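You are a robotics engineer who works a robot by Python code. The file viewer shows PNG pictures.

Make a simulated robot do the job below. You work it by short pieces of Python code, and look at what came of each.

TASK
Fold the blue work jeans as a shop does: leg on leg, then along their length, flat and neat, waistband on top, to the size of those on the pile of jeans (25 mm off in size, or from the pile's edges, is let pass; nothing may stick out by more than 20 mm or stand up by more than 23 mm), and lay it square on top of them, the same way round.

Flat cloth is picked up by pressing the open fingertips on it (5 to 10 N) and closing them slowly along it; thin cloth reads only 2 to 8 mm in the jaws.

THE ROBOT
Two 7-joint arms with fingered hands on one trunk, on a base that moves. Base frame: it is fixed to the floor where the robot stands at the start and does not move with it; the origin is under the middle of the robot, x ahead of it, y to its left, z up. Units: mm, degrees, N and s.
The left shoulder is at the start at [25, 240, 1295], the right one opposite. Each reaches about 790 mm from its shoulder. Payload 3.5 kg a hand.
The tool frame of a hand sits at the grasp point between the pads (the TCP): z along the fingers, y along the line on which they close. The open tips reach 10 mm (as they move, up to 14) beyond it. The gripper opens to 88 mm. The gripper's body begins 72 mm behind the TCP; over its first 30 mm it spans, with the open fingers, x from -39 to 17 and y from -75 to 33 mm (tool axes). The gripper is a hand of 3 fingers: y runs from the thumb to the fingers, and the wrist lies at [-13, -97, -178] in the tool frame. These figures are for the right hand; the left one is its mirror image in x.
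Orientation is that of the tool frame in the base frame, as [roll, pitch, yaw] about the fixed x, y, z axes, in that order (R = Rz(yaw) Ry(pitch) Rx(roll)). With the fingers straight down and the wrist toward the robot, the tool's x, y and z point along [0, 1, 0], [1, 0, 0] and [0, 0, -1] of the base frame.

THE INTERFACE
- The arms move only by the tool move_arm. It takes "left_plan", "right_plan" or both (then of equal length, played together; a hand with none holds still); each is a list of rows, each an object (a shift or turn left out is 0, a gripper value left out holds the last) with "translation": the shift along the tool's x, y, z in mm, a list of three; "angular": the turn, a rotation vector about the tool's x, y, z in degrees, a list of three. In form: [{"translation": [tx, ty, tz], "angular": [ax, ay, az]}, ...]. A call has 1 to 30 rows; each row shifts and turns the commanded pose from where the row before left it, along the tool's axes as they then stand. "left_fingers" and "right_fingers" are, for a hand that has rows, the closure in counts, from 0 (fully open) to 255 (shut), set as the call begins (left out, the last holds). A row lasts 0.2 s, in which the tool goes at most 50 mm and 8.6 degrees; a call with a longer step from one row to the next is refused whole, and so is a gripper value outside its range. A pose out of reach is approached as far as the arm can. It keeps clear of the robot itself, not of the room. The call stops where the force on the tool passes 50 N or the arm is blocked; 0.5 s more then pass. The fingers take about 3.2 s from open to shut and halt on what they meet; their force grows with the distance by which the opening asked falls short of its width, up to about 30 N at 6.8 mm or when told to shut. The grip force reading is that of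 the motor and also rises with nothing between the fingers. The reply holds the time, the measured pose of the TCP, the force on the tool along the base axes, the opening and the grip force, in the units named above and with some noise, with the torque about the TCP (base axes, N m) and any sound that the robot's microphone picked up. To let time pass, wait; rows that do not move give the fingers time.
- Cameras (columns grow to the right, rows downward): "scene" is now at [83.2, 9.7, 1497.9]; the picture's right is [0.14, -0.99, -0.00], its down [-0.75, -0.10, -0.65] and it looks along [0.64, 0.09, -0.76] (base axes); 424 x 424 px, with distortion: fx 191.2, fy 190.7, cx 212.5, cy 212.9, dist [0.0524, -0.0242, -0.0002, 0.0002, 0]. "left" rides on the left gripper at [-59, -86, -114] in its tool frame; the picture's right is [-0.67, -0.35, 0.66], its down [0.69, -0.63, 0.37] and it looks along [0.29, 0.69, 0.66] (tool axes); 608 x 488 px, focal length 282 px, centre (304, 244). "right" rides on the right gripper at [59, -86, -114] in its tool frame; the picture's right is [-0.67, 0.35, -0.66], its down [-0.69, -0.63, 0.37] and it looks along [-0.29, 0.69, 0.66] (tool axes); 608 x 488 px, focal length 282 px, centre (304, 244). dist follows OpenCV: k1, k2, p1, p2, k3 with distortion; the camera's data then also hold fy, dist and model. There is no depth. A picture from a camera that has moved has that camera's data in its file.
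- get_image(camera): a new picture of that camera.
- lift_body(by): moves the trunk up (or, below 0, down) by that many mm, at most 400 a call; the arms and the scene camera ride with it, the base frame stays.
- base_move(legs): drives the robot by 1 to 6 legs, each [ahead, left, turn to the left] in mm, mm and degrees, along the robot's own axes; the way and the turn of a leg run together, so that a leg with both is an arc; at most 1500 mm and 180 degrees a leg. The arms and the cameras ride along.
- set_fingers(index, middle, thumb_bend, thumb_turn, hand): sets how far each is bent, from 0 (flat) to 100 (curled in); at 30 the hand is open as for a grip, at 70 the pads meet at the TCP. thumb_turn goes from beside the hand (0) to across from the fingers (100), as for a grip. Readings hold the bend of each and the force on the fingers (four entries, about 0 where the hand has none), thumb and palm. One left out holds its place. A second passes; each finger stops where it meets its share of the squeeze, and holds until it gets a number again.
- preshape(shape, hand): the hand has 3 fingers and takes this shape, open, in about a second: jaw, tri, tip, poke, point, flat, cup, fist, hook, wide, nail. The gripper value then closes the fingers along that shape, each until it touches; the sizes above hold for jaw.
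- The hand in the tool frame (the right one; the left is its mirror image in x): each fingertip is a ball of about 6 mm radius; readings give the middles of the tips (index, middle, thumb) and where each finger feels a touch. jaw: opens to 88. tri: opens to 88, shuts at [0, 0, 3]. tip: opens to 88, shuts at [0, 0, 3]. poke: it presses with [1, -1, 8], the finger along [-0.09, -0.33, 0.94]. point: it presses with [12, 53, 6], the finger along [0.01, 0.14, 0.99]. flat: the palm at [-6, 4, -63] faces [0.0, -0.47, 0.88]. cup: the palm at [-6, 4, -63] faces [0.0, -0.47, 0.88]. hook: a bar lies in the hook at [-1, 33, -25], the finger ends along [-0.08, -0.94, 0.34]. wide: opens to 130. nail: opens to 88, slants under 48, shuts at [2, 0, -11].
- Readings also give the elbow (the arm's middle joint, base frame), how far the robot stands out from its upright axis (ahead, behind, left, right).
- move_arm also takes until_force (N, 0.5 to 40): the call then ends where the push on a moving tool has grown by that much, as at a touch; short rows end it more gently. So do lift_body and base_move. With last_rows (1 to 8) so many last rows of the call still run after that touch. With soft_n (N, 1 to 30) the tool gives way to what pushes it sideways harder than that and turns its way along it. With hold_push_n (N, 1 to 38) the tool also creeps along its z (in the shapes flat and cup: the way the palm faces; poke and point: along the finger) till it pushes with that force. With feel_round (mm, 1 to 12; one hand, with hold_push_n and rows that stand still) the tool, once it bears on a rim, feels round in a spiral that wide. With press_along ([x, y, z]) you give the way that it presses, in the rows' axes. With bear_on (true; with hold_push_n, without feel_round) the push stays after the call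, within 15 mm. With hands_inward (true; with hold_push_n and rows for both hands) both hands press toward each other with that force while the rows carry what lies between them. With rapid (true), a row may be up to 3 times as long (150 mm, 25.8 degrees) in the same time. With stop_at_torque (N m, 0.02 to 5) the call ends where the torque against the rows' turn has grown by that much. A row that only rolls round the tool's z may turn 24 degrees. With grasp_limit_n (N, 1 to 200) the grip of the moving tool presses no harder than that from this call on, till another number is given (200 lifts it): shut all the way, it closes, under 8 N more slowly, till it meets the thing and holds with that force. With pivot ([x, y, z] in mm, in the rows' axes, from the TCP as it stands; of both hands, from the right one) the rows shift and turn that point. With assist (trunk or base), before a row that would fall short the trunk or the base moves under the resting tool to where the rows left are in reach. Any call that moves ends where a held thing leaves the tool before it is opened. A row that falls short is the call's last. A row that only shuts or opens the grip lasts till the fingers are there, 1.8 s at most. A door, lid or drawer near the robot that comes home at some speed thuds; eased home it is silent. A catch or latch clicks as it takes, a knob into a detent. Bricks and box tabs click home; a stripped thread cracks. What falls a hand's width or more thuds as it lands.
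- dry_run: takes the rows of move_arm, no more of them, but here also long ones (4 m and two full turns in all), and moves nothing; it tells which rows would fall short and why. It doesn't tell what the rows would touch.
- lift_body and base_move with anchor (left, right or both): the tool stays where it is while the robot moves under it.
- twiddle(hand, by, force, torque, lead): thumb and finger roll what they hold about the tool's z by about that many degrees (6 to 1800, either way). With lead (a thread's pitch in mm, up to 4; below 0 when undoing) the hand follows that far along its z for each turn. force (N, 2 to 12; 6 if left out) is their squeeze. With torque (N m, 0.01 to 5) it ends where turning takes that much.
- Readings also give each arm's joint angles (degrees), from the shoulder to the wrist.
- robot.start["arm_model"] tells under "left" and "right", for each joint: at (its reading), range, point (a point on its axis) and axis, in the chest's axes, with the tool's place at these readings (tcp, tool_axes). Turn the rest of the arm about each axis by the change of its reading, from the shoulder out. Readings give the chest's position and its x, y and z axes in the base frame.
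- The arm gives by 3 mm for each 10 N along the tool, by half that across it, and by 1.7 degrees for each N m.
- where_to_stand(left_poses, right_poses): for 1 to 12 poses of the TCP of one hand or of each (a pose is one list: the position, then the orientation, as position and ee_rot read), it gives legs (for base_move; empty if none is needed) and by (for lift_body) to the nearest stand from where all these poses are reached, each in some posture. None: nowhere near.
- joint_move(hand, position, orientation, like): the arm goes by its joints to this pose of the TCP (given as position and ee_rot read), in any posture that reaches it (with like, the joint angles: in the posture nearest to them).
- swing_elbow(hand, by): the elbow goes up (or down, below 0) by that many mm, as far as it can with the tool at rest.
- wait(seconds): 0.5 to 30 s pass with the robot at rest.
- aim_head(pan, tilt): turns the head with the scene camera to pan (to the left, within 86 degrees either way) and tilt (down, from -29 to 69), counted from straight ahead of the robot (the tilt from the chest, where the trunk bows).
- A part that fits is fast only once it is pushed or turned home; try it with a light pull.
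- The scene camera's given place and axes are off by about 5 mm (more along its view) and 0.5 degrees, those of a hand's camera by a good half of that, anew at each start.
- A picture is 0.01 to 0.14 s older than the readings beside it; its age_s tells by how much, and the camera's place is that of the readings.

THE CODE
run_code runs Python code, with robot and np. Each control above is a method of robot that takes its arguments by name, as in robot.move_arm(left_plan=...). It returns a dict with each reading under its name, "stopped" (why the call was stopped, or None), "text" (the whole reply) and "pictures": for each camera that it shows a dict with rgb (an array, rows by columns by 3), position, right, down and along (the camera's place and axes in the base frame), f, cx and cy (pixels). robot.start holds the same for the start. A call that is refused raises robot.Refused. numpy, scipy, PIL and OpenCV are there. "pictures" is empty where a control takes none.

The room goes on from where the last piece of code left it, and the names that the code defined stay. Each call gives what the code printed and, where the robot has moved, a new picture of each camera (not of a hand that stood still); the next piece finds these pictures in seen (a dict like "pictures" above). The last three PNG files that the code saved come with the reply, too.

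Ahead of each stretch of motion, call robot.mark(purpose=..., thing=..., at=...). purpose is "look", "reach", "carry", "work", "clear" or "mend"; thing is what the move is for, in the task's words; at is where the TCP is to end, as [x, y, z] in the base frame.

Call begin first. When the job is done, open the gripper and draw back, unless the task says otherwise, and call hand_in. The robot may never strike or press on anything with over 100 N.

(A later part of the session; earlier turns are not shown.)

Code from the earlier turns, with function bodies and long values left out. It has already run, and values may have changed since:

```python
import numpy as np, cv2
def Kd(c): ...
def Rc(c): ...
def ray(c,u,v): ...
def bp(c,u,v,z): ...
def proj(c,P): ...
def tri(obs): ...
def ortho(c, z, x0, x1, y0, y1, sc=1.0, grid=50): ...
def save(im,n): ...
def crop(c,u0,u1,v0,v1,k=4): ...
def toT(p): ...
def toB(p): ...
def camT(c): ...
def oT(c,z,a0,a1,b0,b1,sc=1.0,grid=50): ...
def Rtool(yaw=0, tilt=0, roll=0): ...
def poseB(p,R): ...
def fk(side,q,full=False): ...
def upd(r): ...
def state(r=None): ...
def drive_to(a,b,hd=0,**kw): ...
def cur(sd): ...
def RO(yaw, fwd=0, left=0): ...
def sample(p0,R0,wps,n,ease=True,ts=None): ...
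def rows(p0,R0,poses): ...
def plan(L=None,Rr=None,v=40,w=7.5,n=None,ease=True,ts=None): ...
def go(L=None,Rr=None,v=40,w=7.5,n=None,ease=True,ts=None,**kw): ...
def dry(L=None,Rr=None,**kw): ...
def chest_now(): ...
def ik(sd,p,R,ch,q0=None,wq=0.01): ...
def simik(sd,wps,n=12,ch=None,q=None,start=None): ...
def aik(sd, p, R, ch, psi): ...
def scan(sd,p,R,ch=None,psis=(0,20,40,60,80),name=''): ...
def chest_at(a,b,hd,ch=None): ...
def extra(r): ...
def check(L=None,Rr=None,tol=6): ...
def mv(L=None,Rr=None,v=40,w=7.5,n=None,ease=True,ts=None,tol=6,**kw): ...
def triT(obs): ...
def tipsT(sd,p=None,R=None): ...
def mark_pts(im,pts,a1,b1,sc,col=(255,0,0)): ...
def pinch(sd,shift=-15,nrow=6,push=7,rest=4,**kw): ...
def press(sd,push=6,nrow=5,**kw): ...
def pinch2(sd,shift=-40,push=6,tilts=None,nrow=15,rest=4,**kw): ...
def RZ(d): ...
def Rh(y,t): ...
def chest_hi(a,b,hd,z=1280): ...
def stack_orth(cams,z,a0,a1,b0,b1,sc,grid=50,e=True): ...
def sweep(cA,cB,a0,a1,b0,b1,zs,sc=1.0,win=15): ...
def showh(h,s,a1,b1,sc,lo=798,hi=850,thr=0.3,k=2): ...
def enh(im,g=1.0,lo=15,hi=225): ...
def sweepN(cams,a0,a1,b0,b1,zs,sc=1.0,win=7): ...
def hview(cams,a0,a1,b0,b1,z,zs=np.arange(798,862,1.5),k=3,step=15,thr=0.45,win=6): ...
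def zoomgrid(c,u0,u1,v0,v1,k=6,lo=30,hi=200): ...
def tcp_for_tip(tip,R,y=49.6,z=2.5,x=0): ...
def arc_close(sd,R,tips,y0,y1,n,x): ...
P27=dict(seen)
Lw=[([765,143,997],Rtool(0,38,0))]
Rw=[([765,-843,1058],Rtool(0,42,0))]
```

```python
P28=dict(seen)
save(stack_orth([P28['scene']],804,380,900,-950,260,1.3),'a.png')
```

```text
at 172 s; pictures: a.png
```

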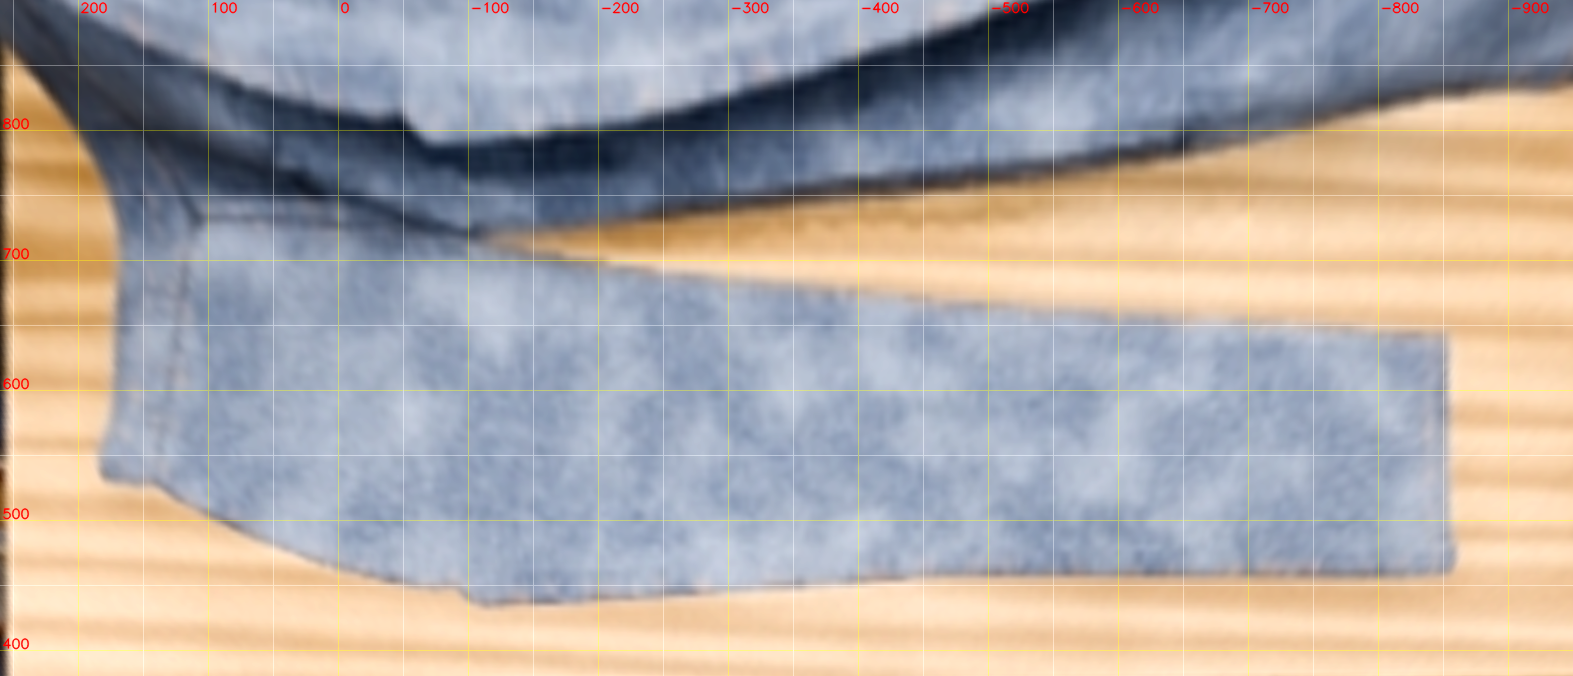

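```python
robot.mark(purpose='work',thing='far leg of the jeans: lay it on the near leg',at=list(toB([486,-850,845])))
Lw=[([705,144,997],Rtool(0,36,0)),([662,145,984],Rtool(0,35,0)),([615,146,956],Rtool(0,35,0)),([577,147,915],Rtool(0,36,0)),([556,148,870],Rtool(0,38,0)),([549,148,845],Rtool(0,40,0))]
Rw=[([700,-846,1008],Rtool(0,38,0)),([652,-848,972],Rtool(0,35,0)),([592,-849,955],Rtool(0,35,0)),([537,-850,920],Rtool(0,36,0)),([500,-850,872],Rtool(0,38,0)),([487,-850,845],Rtool(0,40,0))]
simik('left',Lw,4); simik('right',Rw,4)
r=mv(Lw,Rw,v=18,ts=[0,0.2,0.37,0.54,0.72,0.9,1])
```

```text
left [693. 144. 995.] [ 19.  47.  -0.  72.  74. -25. -17.] 5.2 [ 231.  104. 1087.]
left [623. 146. 962.] [  4.  45.   5.  84.  69. -24. -13.] 1.2 [ 160.  107. 1065.]
left [573. 147. 908.] [ -5.  51.  -5.  85.  72.  -4. -19.] 4.2 [ 117.  124. 1081.]
left [549. 148. 845.] [ -2.  55. -25.  74.  54.  23.  -7.] 3.8 [ 129.  132. 1091.]
right [ 697. -846. 1006.] [ 20.  41.   8.  71.  73. -30. -22.] 1.5 [ 236. -782. 1072.]
right [ 619. -849.  963.] [  5.  40.  11.  84.  72. -30. -20.] 0.8 [ 161. -787. 1050.]
right [ 535. -850.  918.] [-10.  36.  15.  91.  85. -24. -37.] 2.6 [  81. -772. 1037.]
right [ 487. -850.  845.] [-10.  18.  30.  81. 110. -40. -76.] 3.9 [  77. -693.  994.]
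left T [548.9 148.9 845.1] y [0.76 0.   0.65] z [ 0.65 -0.   -0.76] F [ 0.7 -0.  -0.2] open 0.0 grip 30.0 q [-0.8, 56.2, -27.7, 72.1, 53.2, 26.0, -5.6] elb [ 134.  133. 1095.]
right T [ 485.4 -848.2  845.4] y [ 0.77 -0.    0.64] z [ 0.64  0.   -0.77] F [1.  0.7 0.4] open 0.0 grip 30.1 q [-11.9, 21.5, 24.5, 81.2, 117.3, -34.3, -80.5] elb [  65. -712. 1002.]
t 178.3 base T [  98. -349.] -0.4 chest T [  76.1 -349.1 1275.1] chest z ax [0.031 0.    1.   ] out [460.0, 260.0, 570.0, 560.0] trunk [-349.0, 105.0] stopped None
at 178 s; pictures: scene, right, left
```

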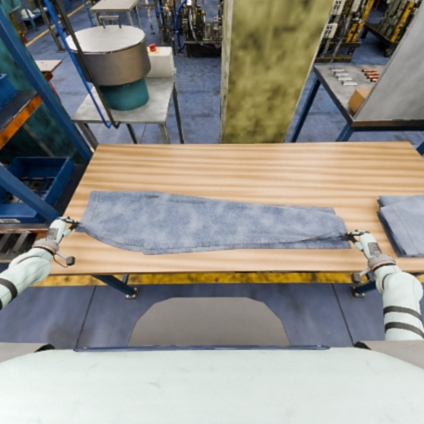

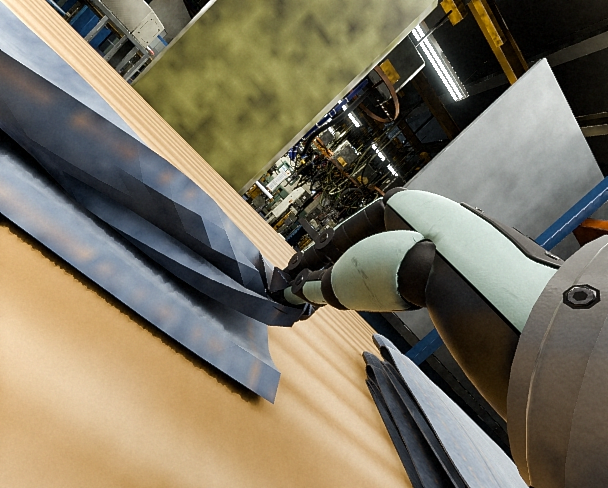

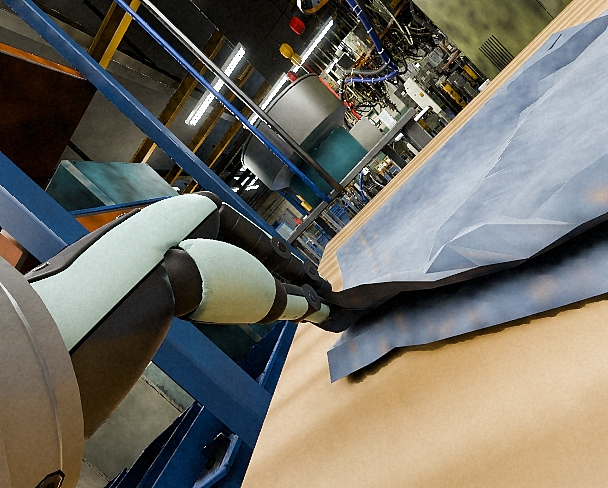

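```python
P29=dict(seen)
save(stack_orth([P29['scene']],810,380,800,-950,260,1.3),'a.png')
save(enh(np.hstack([oT(P29['left'],812,420,780,-200,220,2),oT(P29['right'],812,420,780,-920,-500,2)])),'b.png')
```

```text
at 178 s; pictures: a.png, b.png
```

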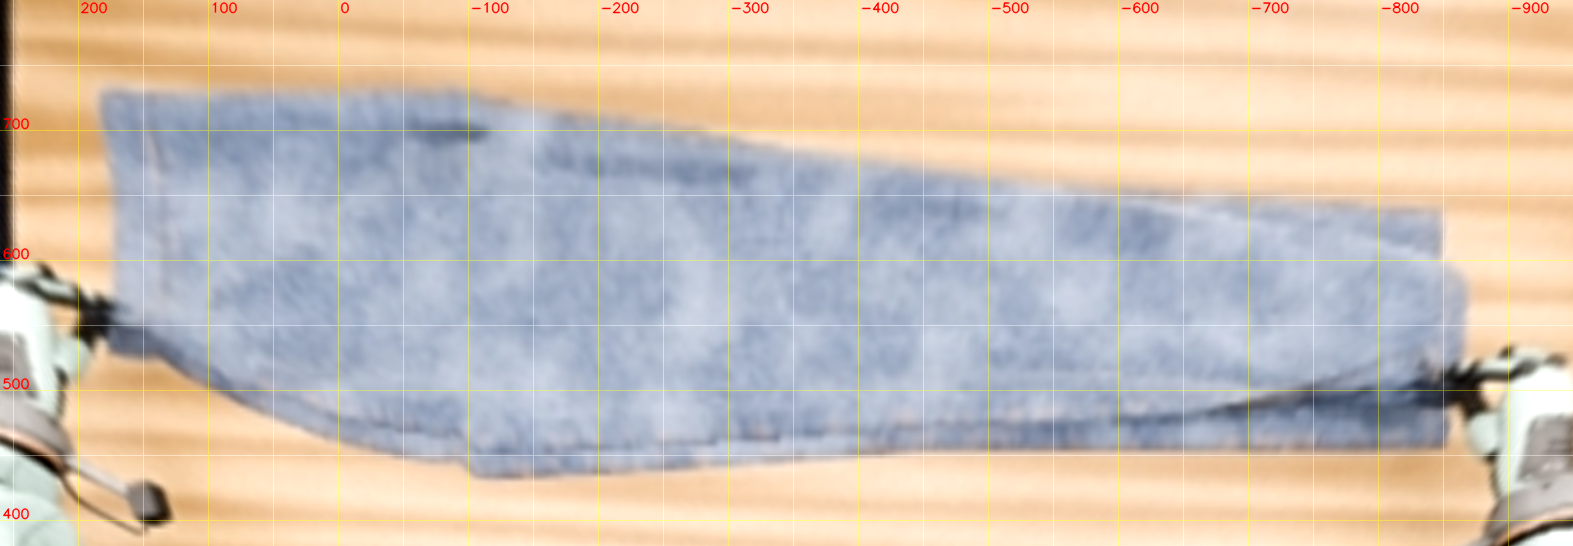

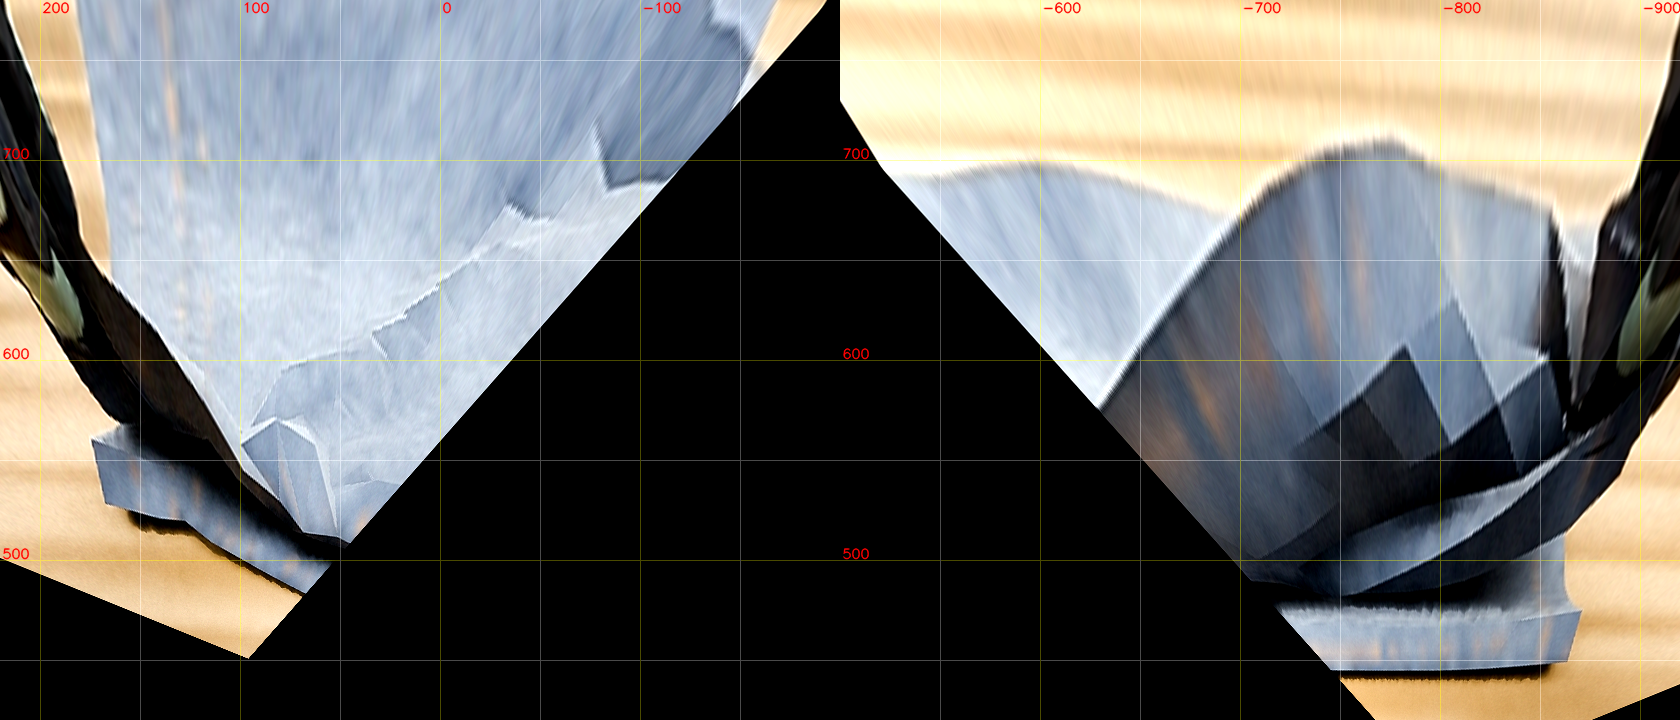

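```python
robot.mark(purpose='mend',thing='hem of the upper leg',at=list(toB([502,-845,835])))
Rw=[([520,-843,920],Rtool(0,30,0)),([590,-837,965],Rtool(0,28,0)),([668,-831,962],Rtool(0,28,0))]
simik('right',Rw,3)
r=mv(None,Rw,v=25)
im1=robot.get_image(camera='scene')['pictures']['scene']
Rw=[([650,-834,943],Rtool(0,28,0)),([600,-838,938],Rtool(0,28,0)),([550,-842,912],Rtool(0,30,0)),([515,-845,870],Rtool(0,32,0)),([502,-846,838],Rtool(0,35,0))]
r=mv(None,Rw,v=18)
im2=robot.get_image(camera='scene')['pictures']['scene']
save(stack_orth([im1,im2],810,380,800,-950,260,1.3),'a.png')
```

```text
right [ 512. -844.  909.] [ -9.  25.  26.  94.  81. -41. -36.] 4.6 [  80. -728. 1009.]
right [ 577. -838.  963.] [  3.  28.  25.  94.  67. -53. -14.] 1.7 [ 147. -742. 1017.]
right [ 668. -831.  962.] [ 19.  29.  21.  76.  61. -49. -17.] 0.9 [ 234. -735. 1038.]
left T [549.4 148.5 845. ] y [0.76 0.   0.65] z [ 0.65 -0.   -0.76] F [ 0.3 -0.4 -0.7] open 0.0 grip 29.8 q [-0.9, 56.2, -27.6, 72.3, 53.3, 25.9, -5.7] elb [ 133.  133. 1095.]
right T [ 668.4 -831.4  962.5] y [ 0.88 -0.    0.47] z [ 0.47  0.   -0.88] F [-0.6  1.3 -0.9] open 0.0 grip 30.4 q [16.1, 42.1, 3.9, 76.2, 63.0, -36.4, -5.4] elb [ 215. -789. 1068.]
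t 181.9 base T [  98. -349.] -0.5 chest T [  77.4 -349.3 1275.2] chest z ax [0.032 0.    1.   ] out [590.0, 260.0, 570.0, 540.0] trunk [-349.0, 105.0] stopped None
left T [548.9 148.3 844.5] y [0.76 0.   0.65] z [ 0.65 -0.   -0.76] F [ 0.  -1.5 -0.6] open 0.0 grip 29.9 q [-0.8, 56.1, -27.7, 72.2, 53.2, 25.9, -5.6] elb [ 134.  133. 1095.]
right T [ 501.  -845.9  838.2] y [0.82 0.   0.57] z [ 0.57 -0.01 -0.82] F [ 0.5  0.  -0.1] open 0.0 grip 29.8 q [-11.6, 29.4, 14.6, 81.0, 111.2, -24.1, -72.5] elb [  70. -744. 1018.]
t 185.8 base T [  98. -349.] -0.4 chest T [  76.  -349.4 1274.7] chest z ax [0.031 0.    1.   ] out [460.0, 260.0, 570.0, 560.0] trunk [-349.0, 105.0] stopped None
at 186 s; pictures: scene, right, a.png
```

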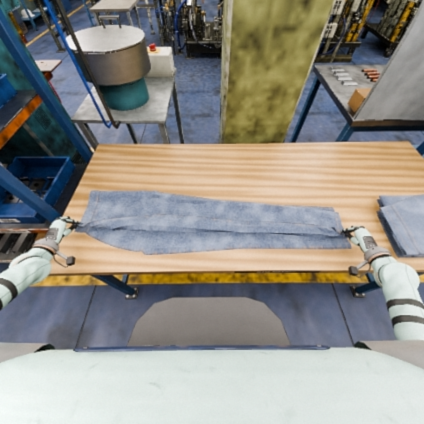

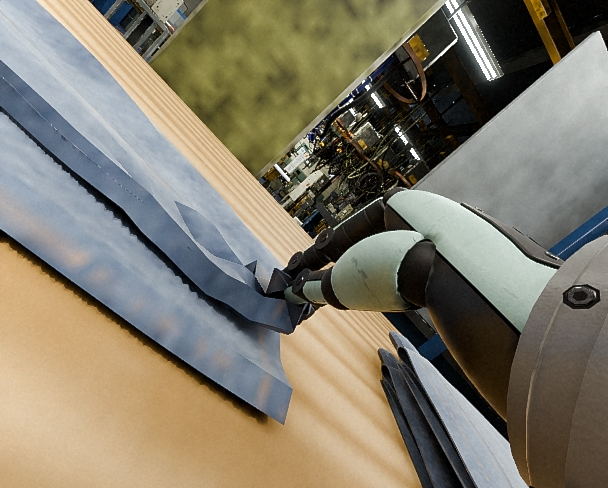

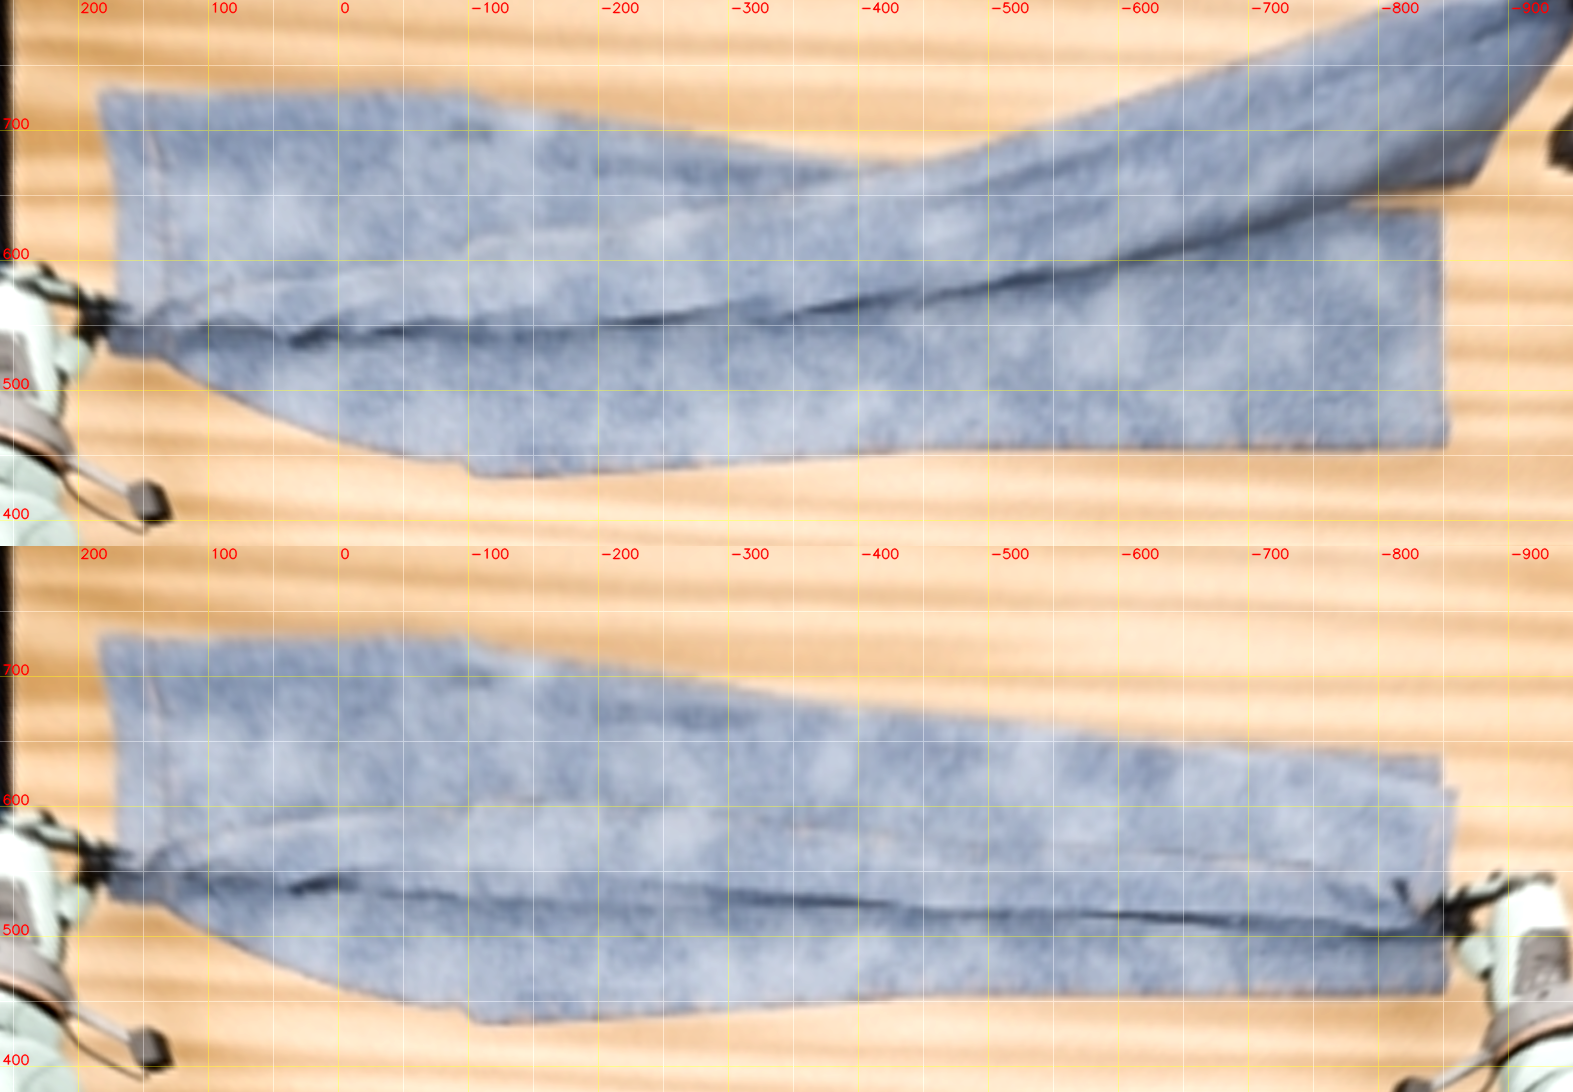

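```python
robot.mark(purpose='clear',thing='corners of the upper leg',at=list(toB([490,-880,880])))
pl,Rl=cur('left'); pr,Rr_=cur('right')
r=mv([([543,149,830],Rtool(0,30,0))],[([497,-847,830],Rtool(0,28,0))],v=10)
Lw=[([541,150,831],Rtool(0,28,0)),([528,165,850],Rtool(0,18,0)),([525,150,900],Rtool(0,5,0))]
Rw=[([495,-848,831],Rtool(0,26,0)),([482,-865,850],Rtool(0,16,0)),([485,-850,900],Rtool(0,5,0))]
r=mv(Lw,Rw,n=13,ts=[0,0.35,0.65,1],ease=False,left_fingers=0,right_fingers=0)
robot.mark(purpose='mend',thing='rolled-back strip of the upper leg',at=list(toB([545,-560,885])))
Lw=[([575,-130,885],Rtool(0,-14,0))]; Rw=[([545,-560,885],Rtool(0,-14,0))]
simik('left',Lw,4); simik('right',Rw,4)
r=mv(Lw,Rw,v=45)
```

```text
left T [542.9 148.5 830.1] y [ 0.86 -0.    0.5 ] z [ 0.5  -0.   -0.86] F [ 1.7 -0.   0.4] open 0.0 grip 30.1 q [-0.7, 57.6, -26.1, 74.7, 59.7, 11.0, -4.3] elb [ 135.  138. 1101.]
right T [ 498.  -847.   830.3] y [ 0.88 -0.    0.47] z [ 0.47  0.   -0.88] F [0.3 0.9 0.5] open 0.0 grip 29.8 q [-12.4, 39.8, 3.8, 82.0, 101.0, -16.0, -54.9] elb [  71. -784. 1046.]
t 186.8 base T [  98. -349.] -0.4 chest T [  76.3 -349.5 1274.7] chest z ax [ 0.031 -0.     1.   ] out [460.0, 260.0, 570.0, 570.0] trunk [-349.0, 105.0] stopped None
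left T [525.7 150.  900.2] y [ 1.   -0.    0.08] z [ 0.08  0.01 -1.  ] F [ 1.8  0.5 -1.2] open 84.3 grip 0.1 q [-1.1, 68.0, -13.3, 91.7, 68.7, -39.6, 21.8] elb [ 139.  168. 1153.]
right T [ 485.2 -850.2  899.7] y [ 1.   -0.    0.09] z [ 0.09 -0.   -1.  ] F [-1.  -0.4 -0.6] open 80.8 grip 0.1 q [-11.2, 59.6, 1.3, 98.0, 68.2, -47.5, 16.7] elb [  89. -851. 1121.]
t 189.8 base T [  98. -349.] -0.4 chest T [  76.9 -349.7 1273.6] chest z ax [ 0.032 -0.     1.   ] out [490.0, 260.0, 590.0, 580.0] trunk [-349.0, 105.0] stopped None
left [538.  80. 896.] [  6.  62. -17.  98.  61. -55.  38.] 1.3 [ 164.  152. 1126.]
left [550.  10. 893.] [ 14.  55. -23. 101.  59. -70.  50.] 1.0 [ 201.  127. 1102.]
left [563. -60. 889.] [ 22.  47. -29.  99.  59. -83.  59.] 0.8 [ 244.   91. 1082.]
left [ 575. -130.  885.] [ 30.  37. -34.  94.  60. -93.  67.] 0.7 [ 286.   44. 1070.]
right [ 500. -778.  896.] [ -4.  54.  -5. 104.  60. -62.  33.] 1.3 [ 119. -833. 1094.]
right [ 515. -705.  892.] [  5.  48. -12. 107.  56. -77.  46.] 1.1 [ 159. -807. 1069.]
right [ 530. -633.  889.] [ 14.  39. -19. 106.  56. -91.  57.] 0.9 [ 205. -769. 1047.]
right [ 545. -560.  885.] [  22.   30.  -25.  101.   56. -102.   65.] 0.7 [ 250. -719. 1034.]
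left T [ 574.8 -130.   885.6] y [ 0.97  0.   -0.24] z [-0.24  0.   -0.97] F [ 1.1 -0.7 -1.2] open 84.3 grip 0.0 q [30.4, 38.5, -35.0, 95.2, 60.7, -93.2, 68.3] elb [ 286.   48. 1074.]
right T [ 544.1 -558.9  886. ] y [ 0.97  0.   -0.24] z [-0.24 -0.   -0.97] F [-0.2 -2.2  0.5] open 80.8 grip 0.1 q [23.2, 31.8, -27.5, 101.8, 57.1, -102.2, 67.6] elb [ 254. -728. 1040.]
t 192.3 base T [  98. -349.] -0.4 chest T [  78.7 -349.5 1274. ] chest z ax [0.034 0.    0.999] out [550.0, 260.0, 480.0, 450.0] trunk [-349.0, 105.0] stopped None
at 192 s; pictures: scene, right, left
```

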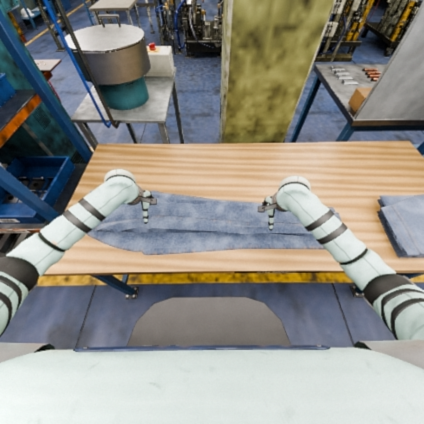

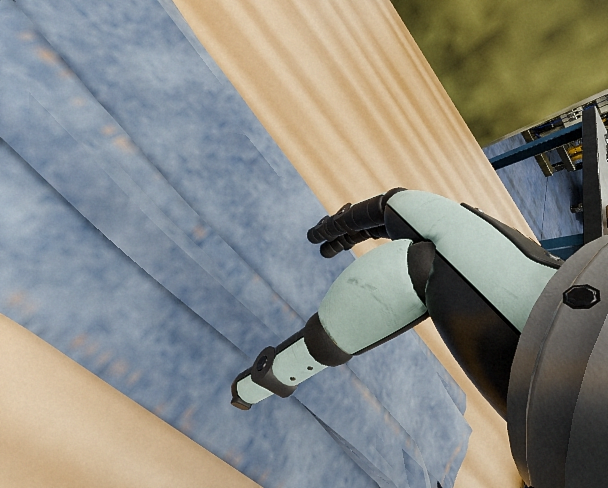

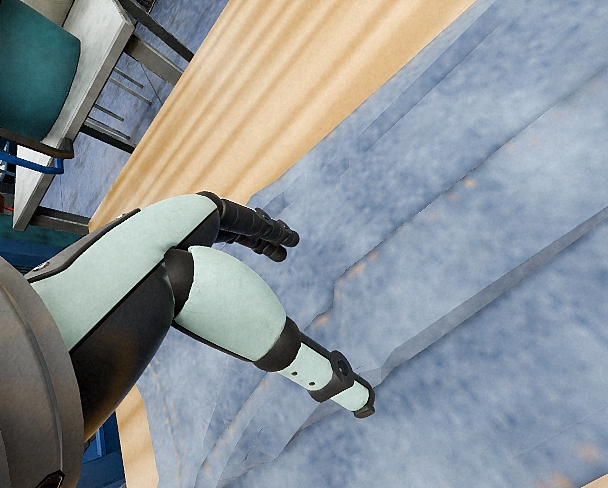

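```python
P30=dict(seen)
save(stack_orth([P30['left'],P30['right'],P30['scene']],822,420,740,-900,220,1.4),'a.png')
h,s_=sweep(P30['left'],P30['right'],430,730,-450,-230,np.arange(796,850,1.0),1.0,7)
save(showh(h,s_,730,-230,1.0,k=3),'b.png')
```

```text
at 192 s; pictures: a.png, b.png
```

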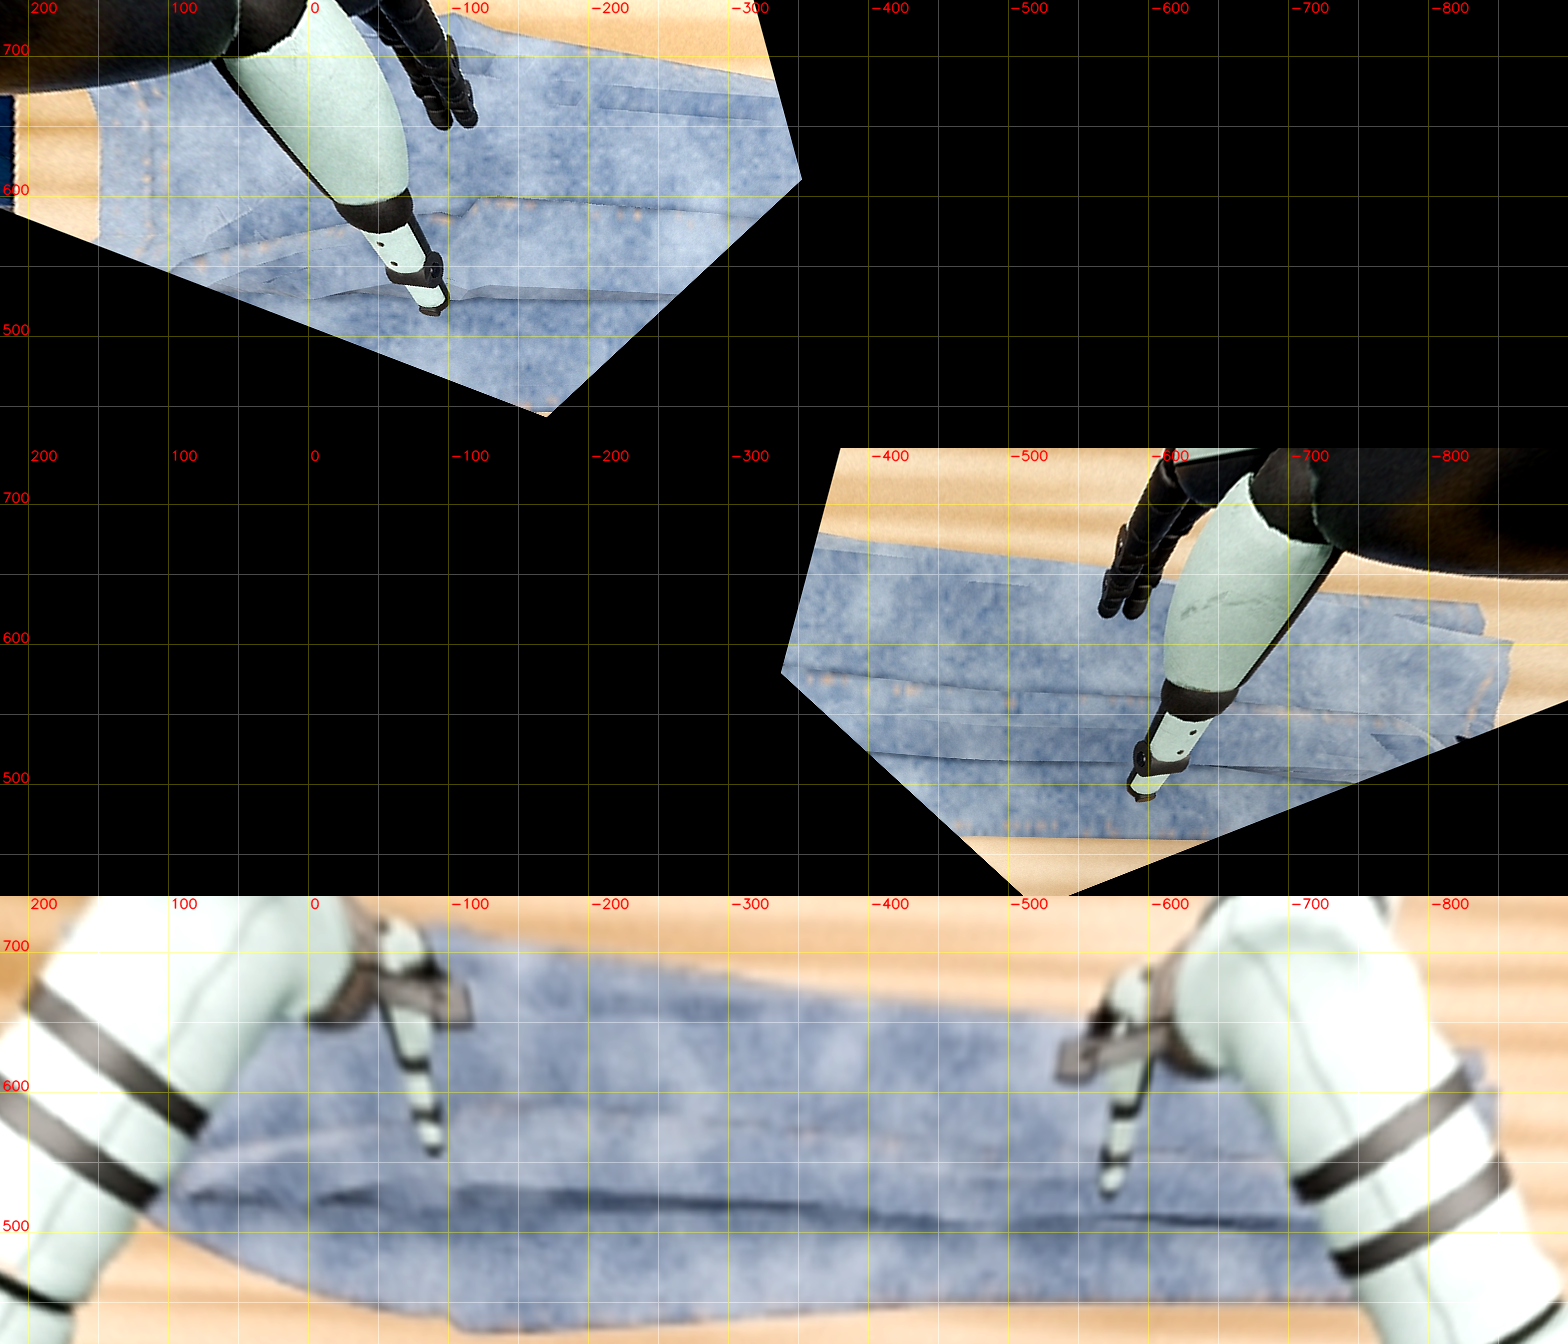

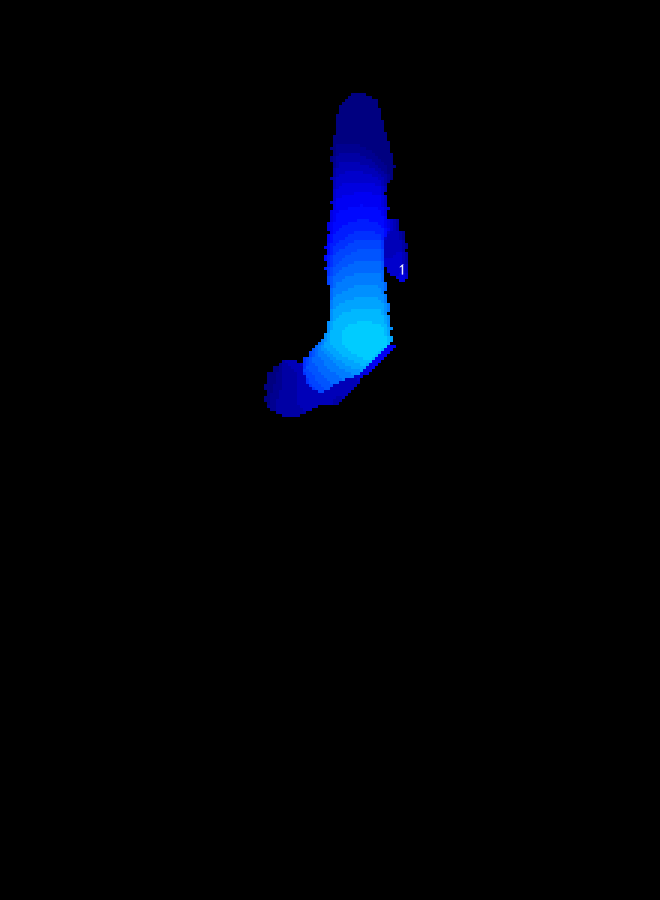

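```python
RK=Rtool(0,-14,0)
def tw(pts,b,x): return [(tcp_for_tip([a,b,z],RK,x=x),RK) for a,z in pts]
r=mv(tw([(620,840),(618,814.5)],-140,2),tw([(588,840),(586,814.5)],-560,-2),v=18)
r=mv(tw([(578,814.5),(545,829),(510,837),(470,834),(438,828)],-140,2),tw([(548,814.5),(522,825),(495,831),(465,828),(440,824)],-560,-2),v=13)
im1={k:robot.get_image(camera=k)['pictures'][k] for k in ('scene',)}
save(stack_orth([im1['scene']],810,380,800,-950,260,1.3),'a.png')
```

```text
left T [ 570.7 -141.8  829.6] y [ 0.97 -0.   -0.24] z [-0.24 -0.01 -0.97] F [-0.7  0.2  2.9] open 84.3 grip 0.0 q [28.4, 34.2, -38.2, 87.5, 52.7, -83.3, 64.2] elb [ 280.   30. 1056.]
right T [ 538.6 -558.6  828.7] y [ 0.97 -0.   -0.24] z [-0.24  0.01 -0.97] F [-0.6 -0.3  0.9] open 80.8 grip 0.0 q [20.4, 30.1, -30.6, 94.4, 48.7, -89.6, 62.3] elb [ 240. -721. 1029.]
t 195.6 base T [  98. -349.] -0.4 chest T [  78.2 -349.6 1274. ] chest z ax [ 0.033 -0.     0.999] out [540.0, 260.0, 460.0, 450.0] trunk [-349.0, 105.0] stopped None
left T [ 389.8 -142.1  842.1] y [ 0.97  0.   -0.24] z [-0.24  0.   -0.97] F [ 1.1 -0.7  2.2] open 84.3 grip 0.1 q [2.9, 43.8, -39.1, 125.0, 43.8, -95.4, 81.5] elb [ 148.   85. 1044.]
right T [ 392.1 -558.3  838. ] y [ 0.97  0.   -0.24] z [-0.24 -0.   -0.97] F [ 0.7 -1.5 -0.6] open 85.1 grip 0.0 q [-1.9, 36.0, -31.9, 123.4, 42.0, -97.1, 72.1] elb [ 120. -755. 1020.]
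t 199.9 base T [  98. -349.] -0.4 chest T [  76.2 -349.7 1273.9] chest z ax [ 0.032 -0.     1.   ] out [370.0, 260.0, 510.0, 480.0] trunk [-349.0, 105.0] stopped None
at 200 s; pictures: scene, right, left, a.png
```

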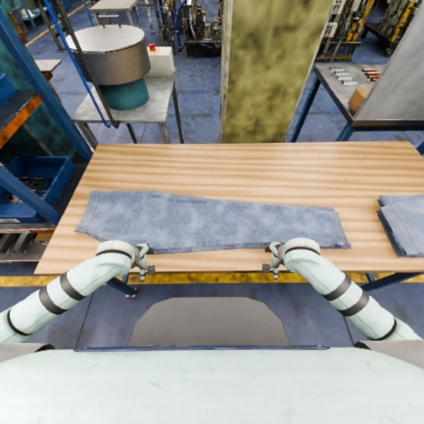

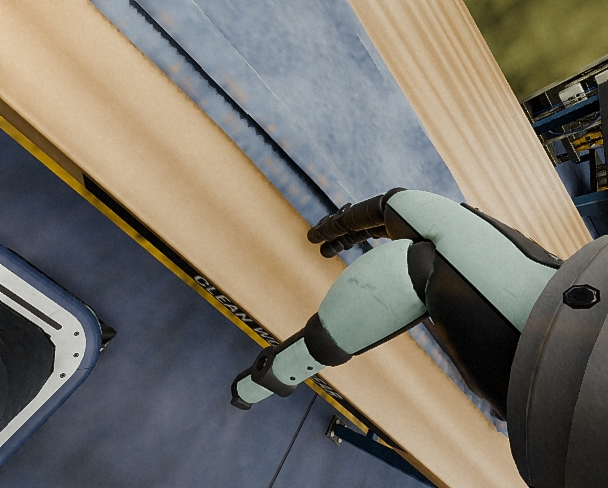

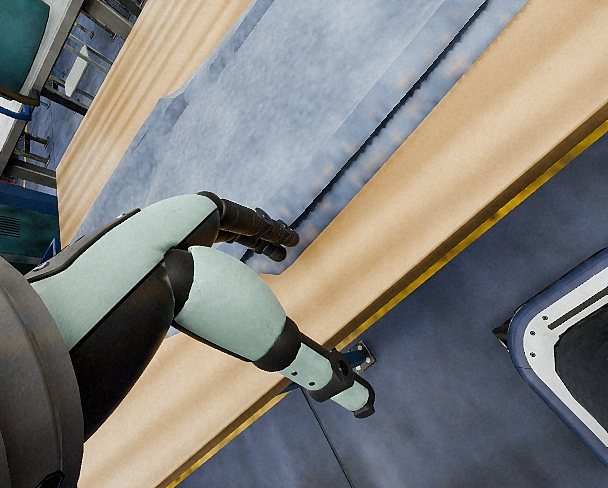

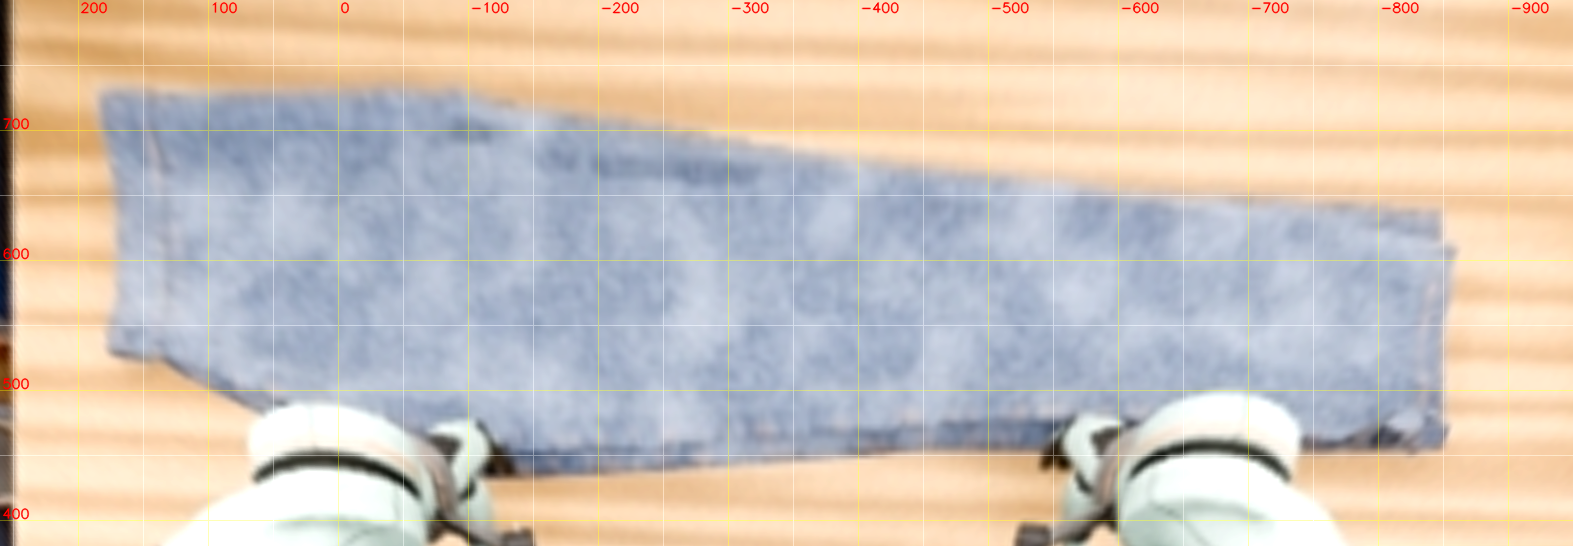

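```python
import inspect
Q0={k:robot.get_image(camera=k)['pictures'][k] for k in ['scene','left','right']}
from PIL import Image
Image.fromarray(Q0['scene']['rgb']).resize((1060,1060),Image.LANCZOS).save('s.png')
Image.fromarray(Q0['left']['rgb']).save('l.png')
Image.fromarray(Q0['right']['rgb']).save('r.png')
state()
```

```text
left T [ 389.8 -142.1  842.1] y [ 0.97  0.   -0.24] z [-0.24  0.   -0.97] F [ 1.1 -0.7  2.2] open 84.3 grip 0.1 q [2.9, 43.8, -39.1, 125.0, 43.8, -95.4, 81.5] elb [ 148.   85. 1044.]
right T [ 392.1 -558.3  838. ] y [ 0.97  0.   -0.24] z [-0.24 -0.   -0.97] F [ 0.7 -1.5 -0.6] open 85.1 grip 0.0 q [-1.9, 36.0, -31.9, 123.4, 42.0, -97.1, 72.1] elb [ 120. -755. 1020.]
t 199.9 base T [  98. -349.] -0.4 chest T [  76.2 -349.7 1273.9] chest z ax [ 0.032 -0.     1.   ] out [370.0, 260.0, 510.0, 480.0] trunk [-349.0, 105.0] stopped None
at 200 s; pictures: s.png, l.png, r.png
```

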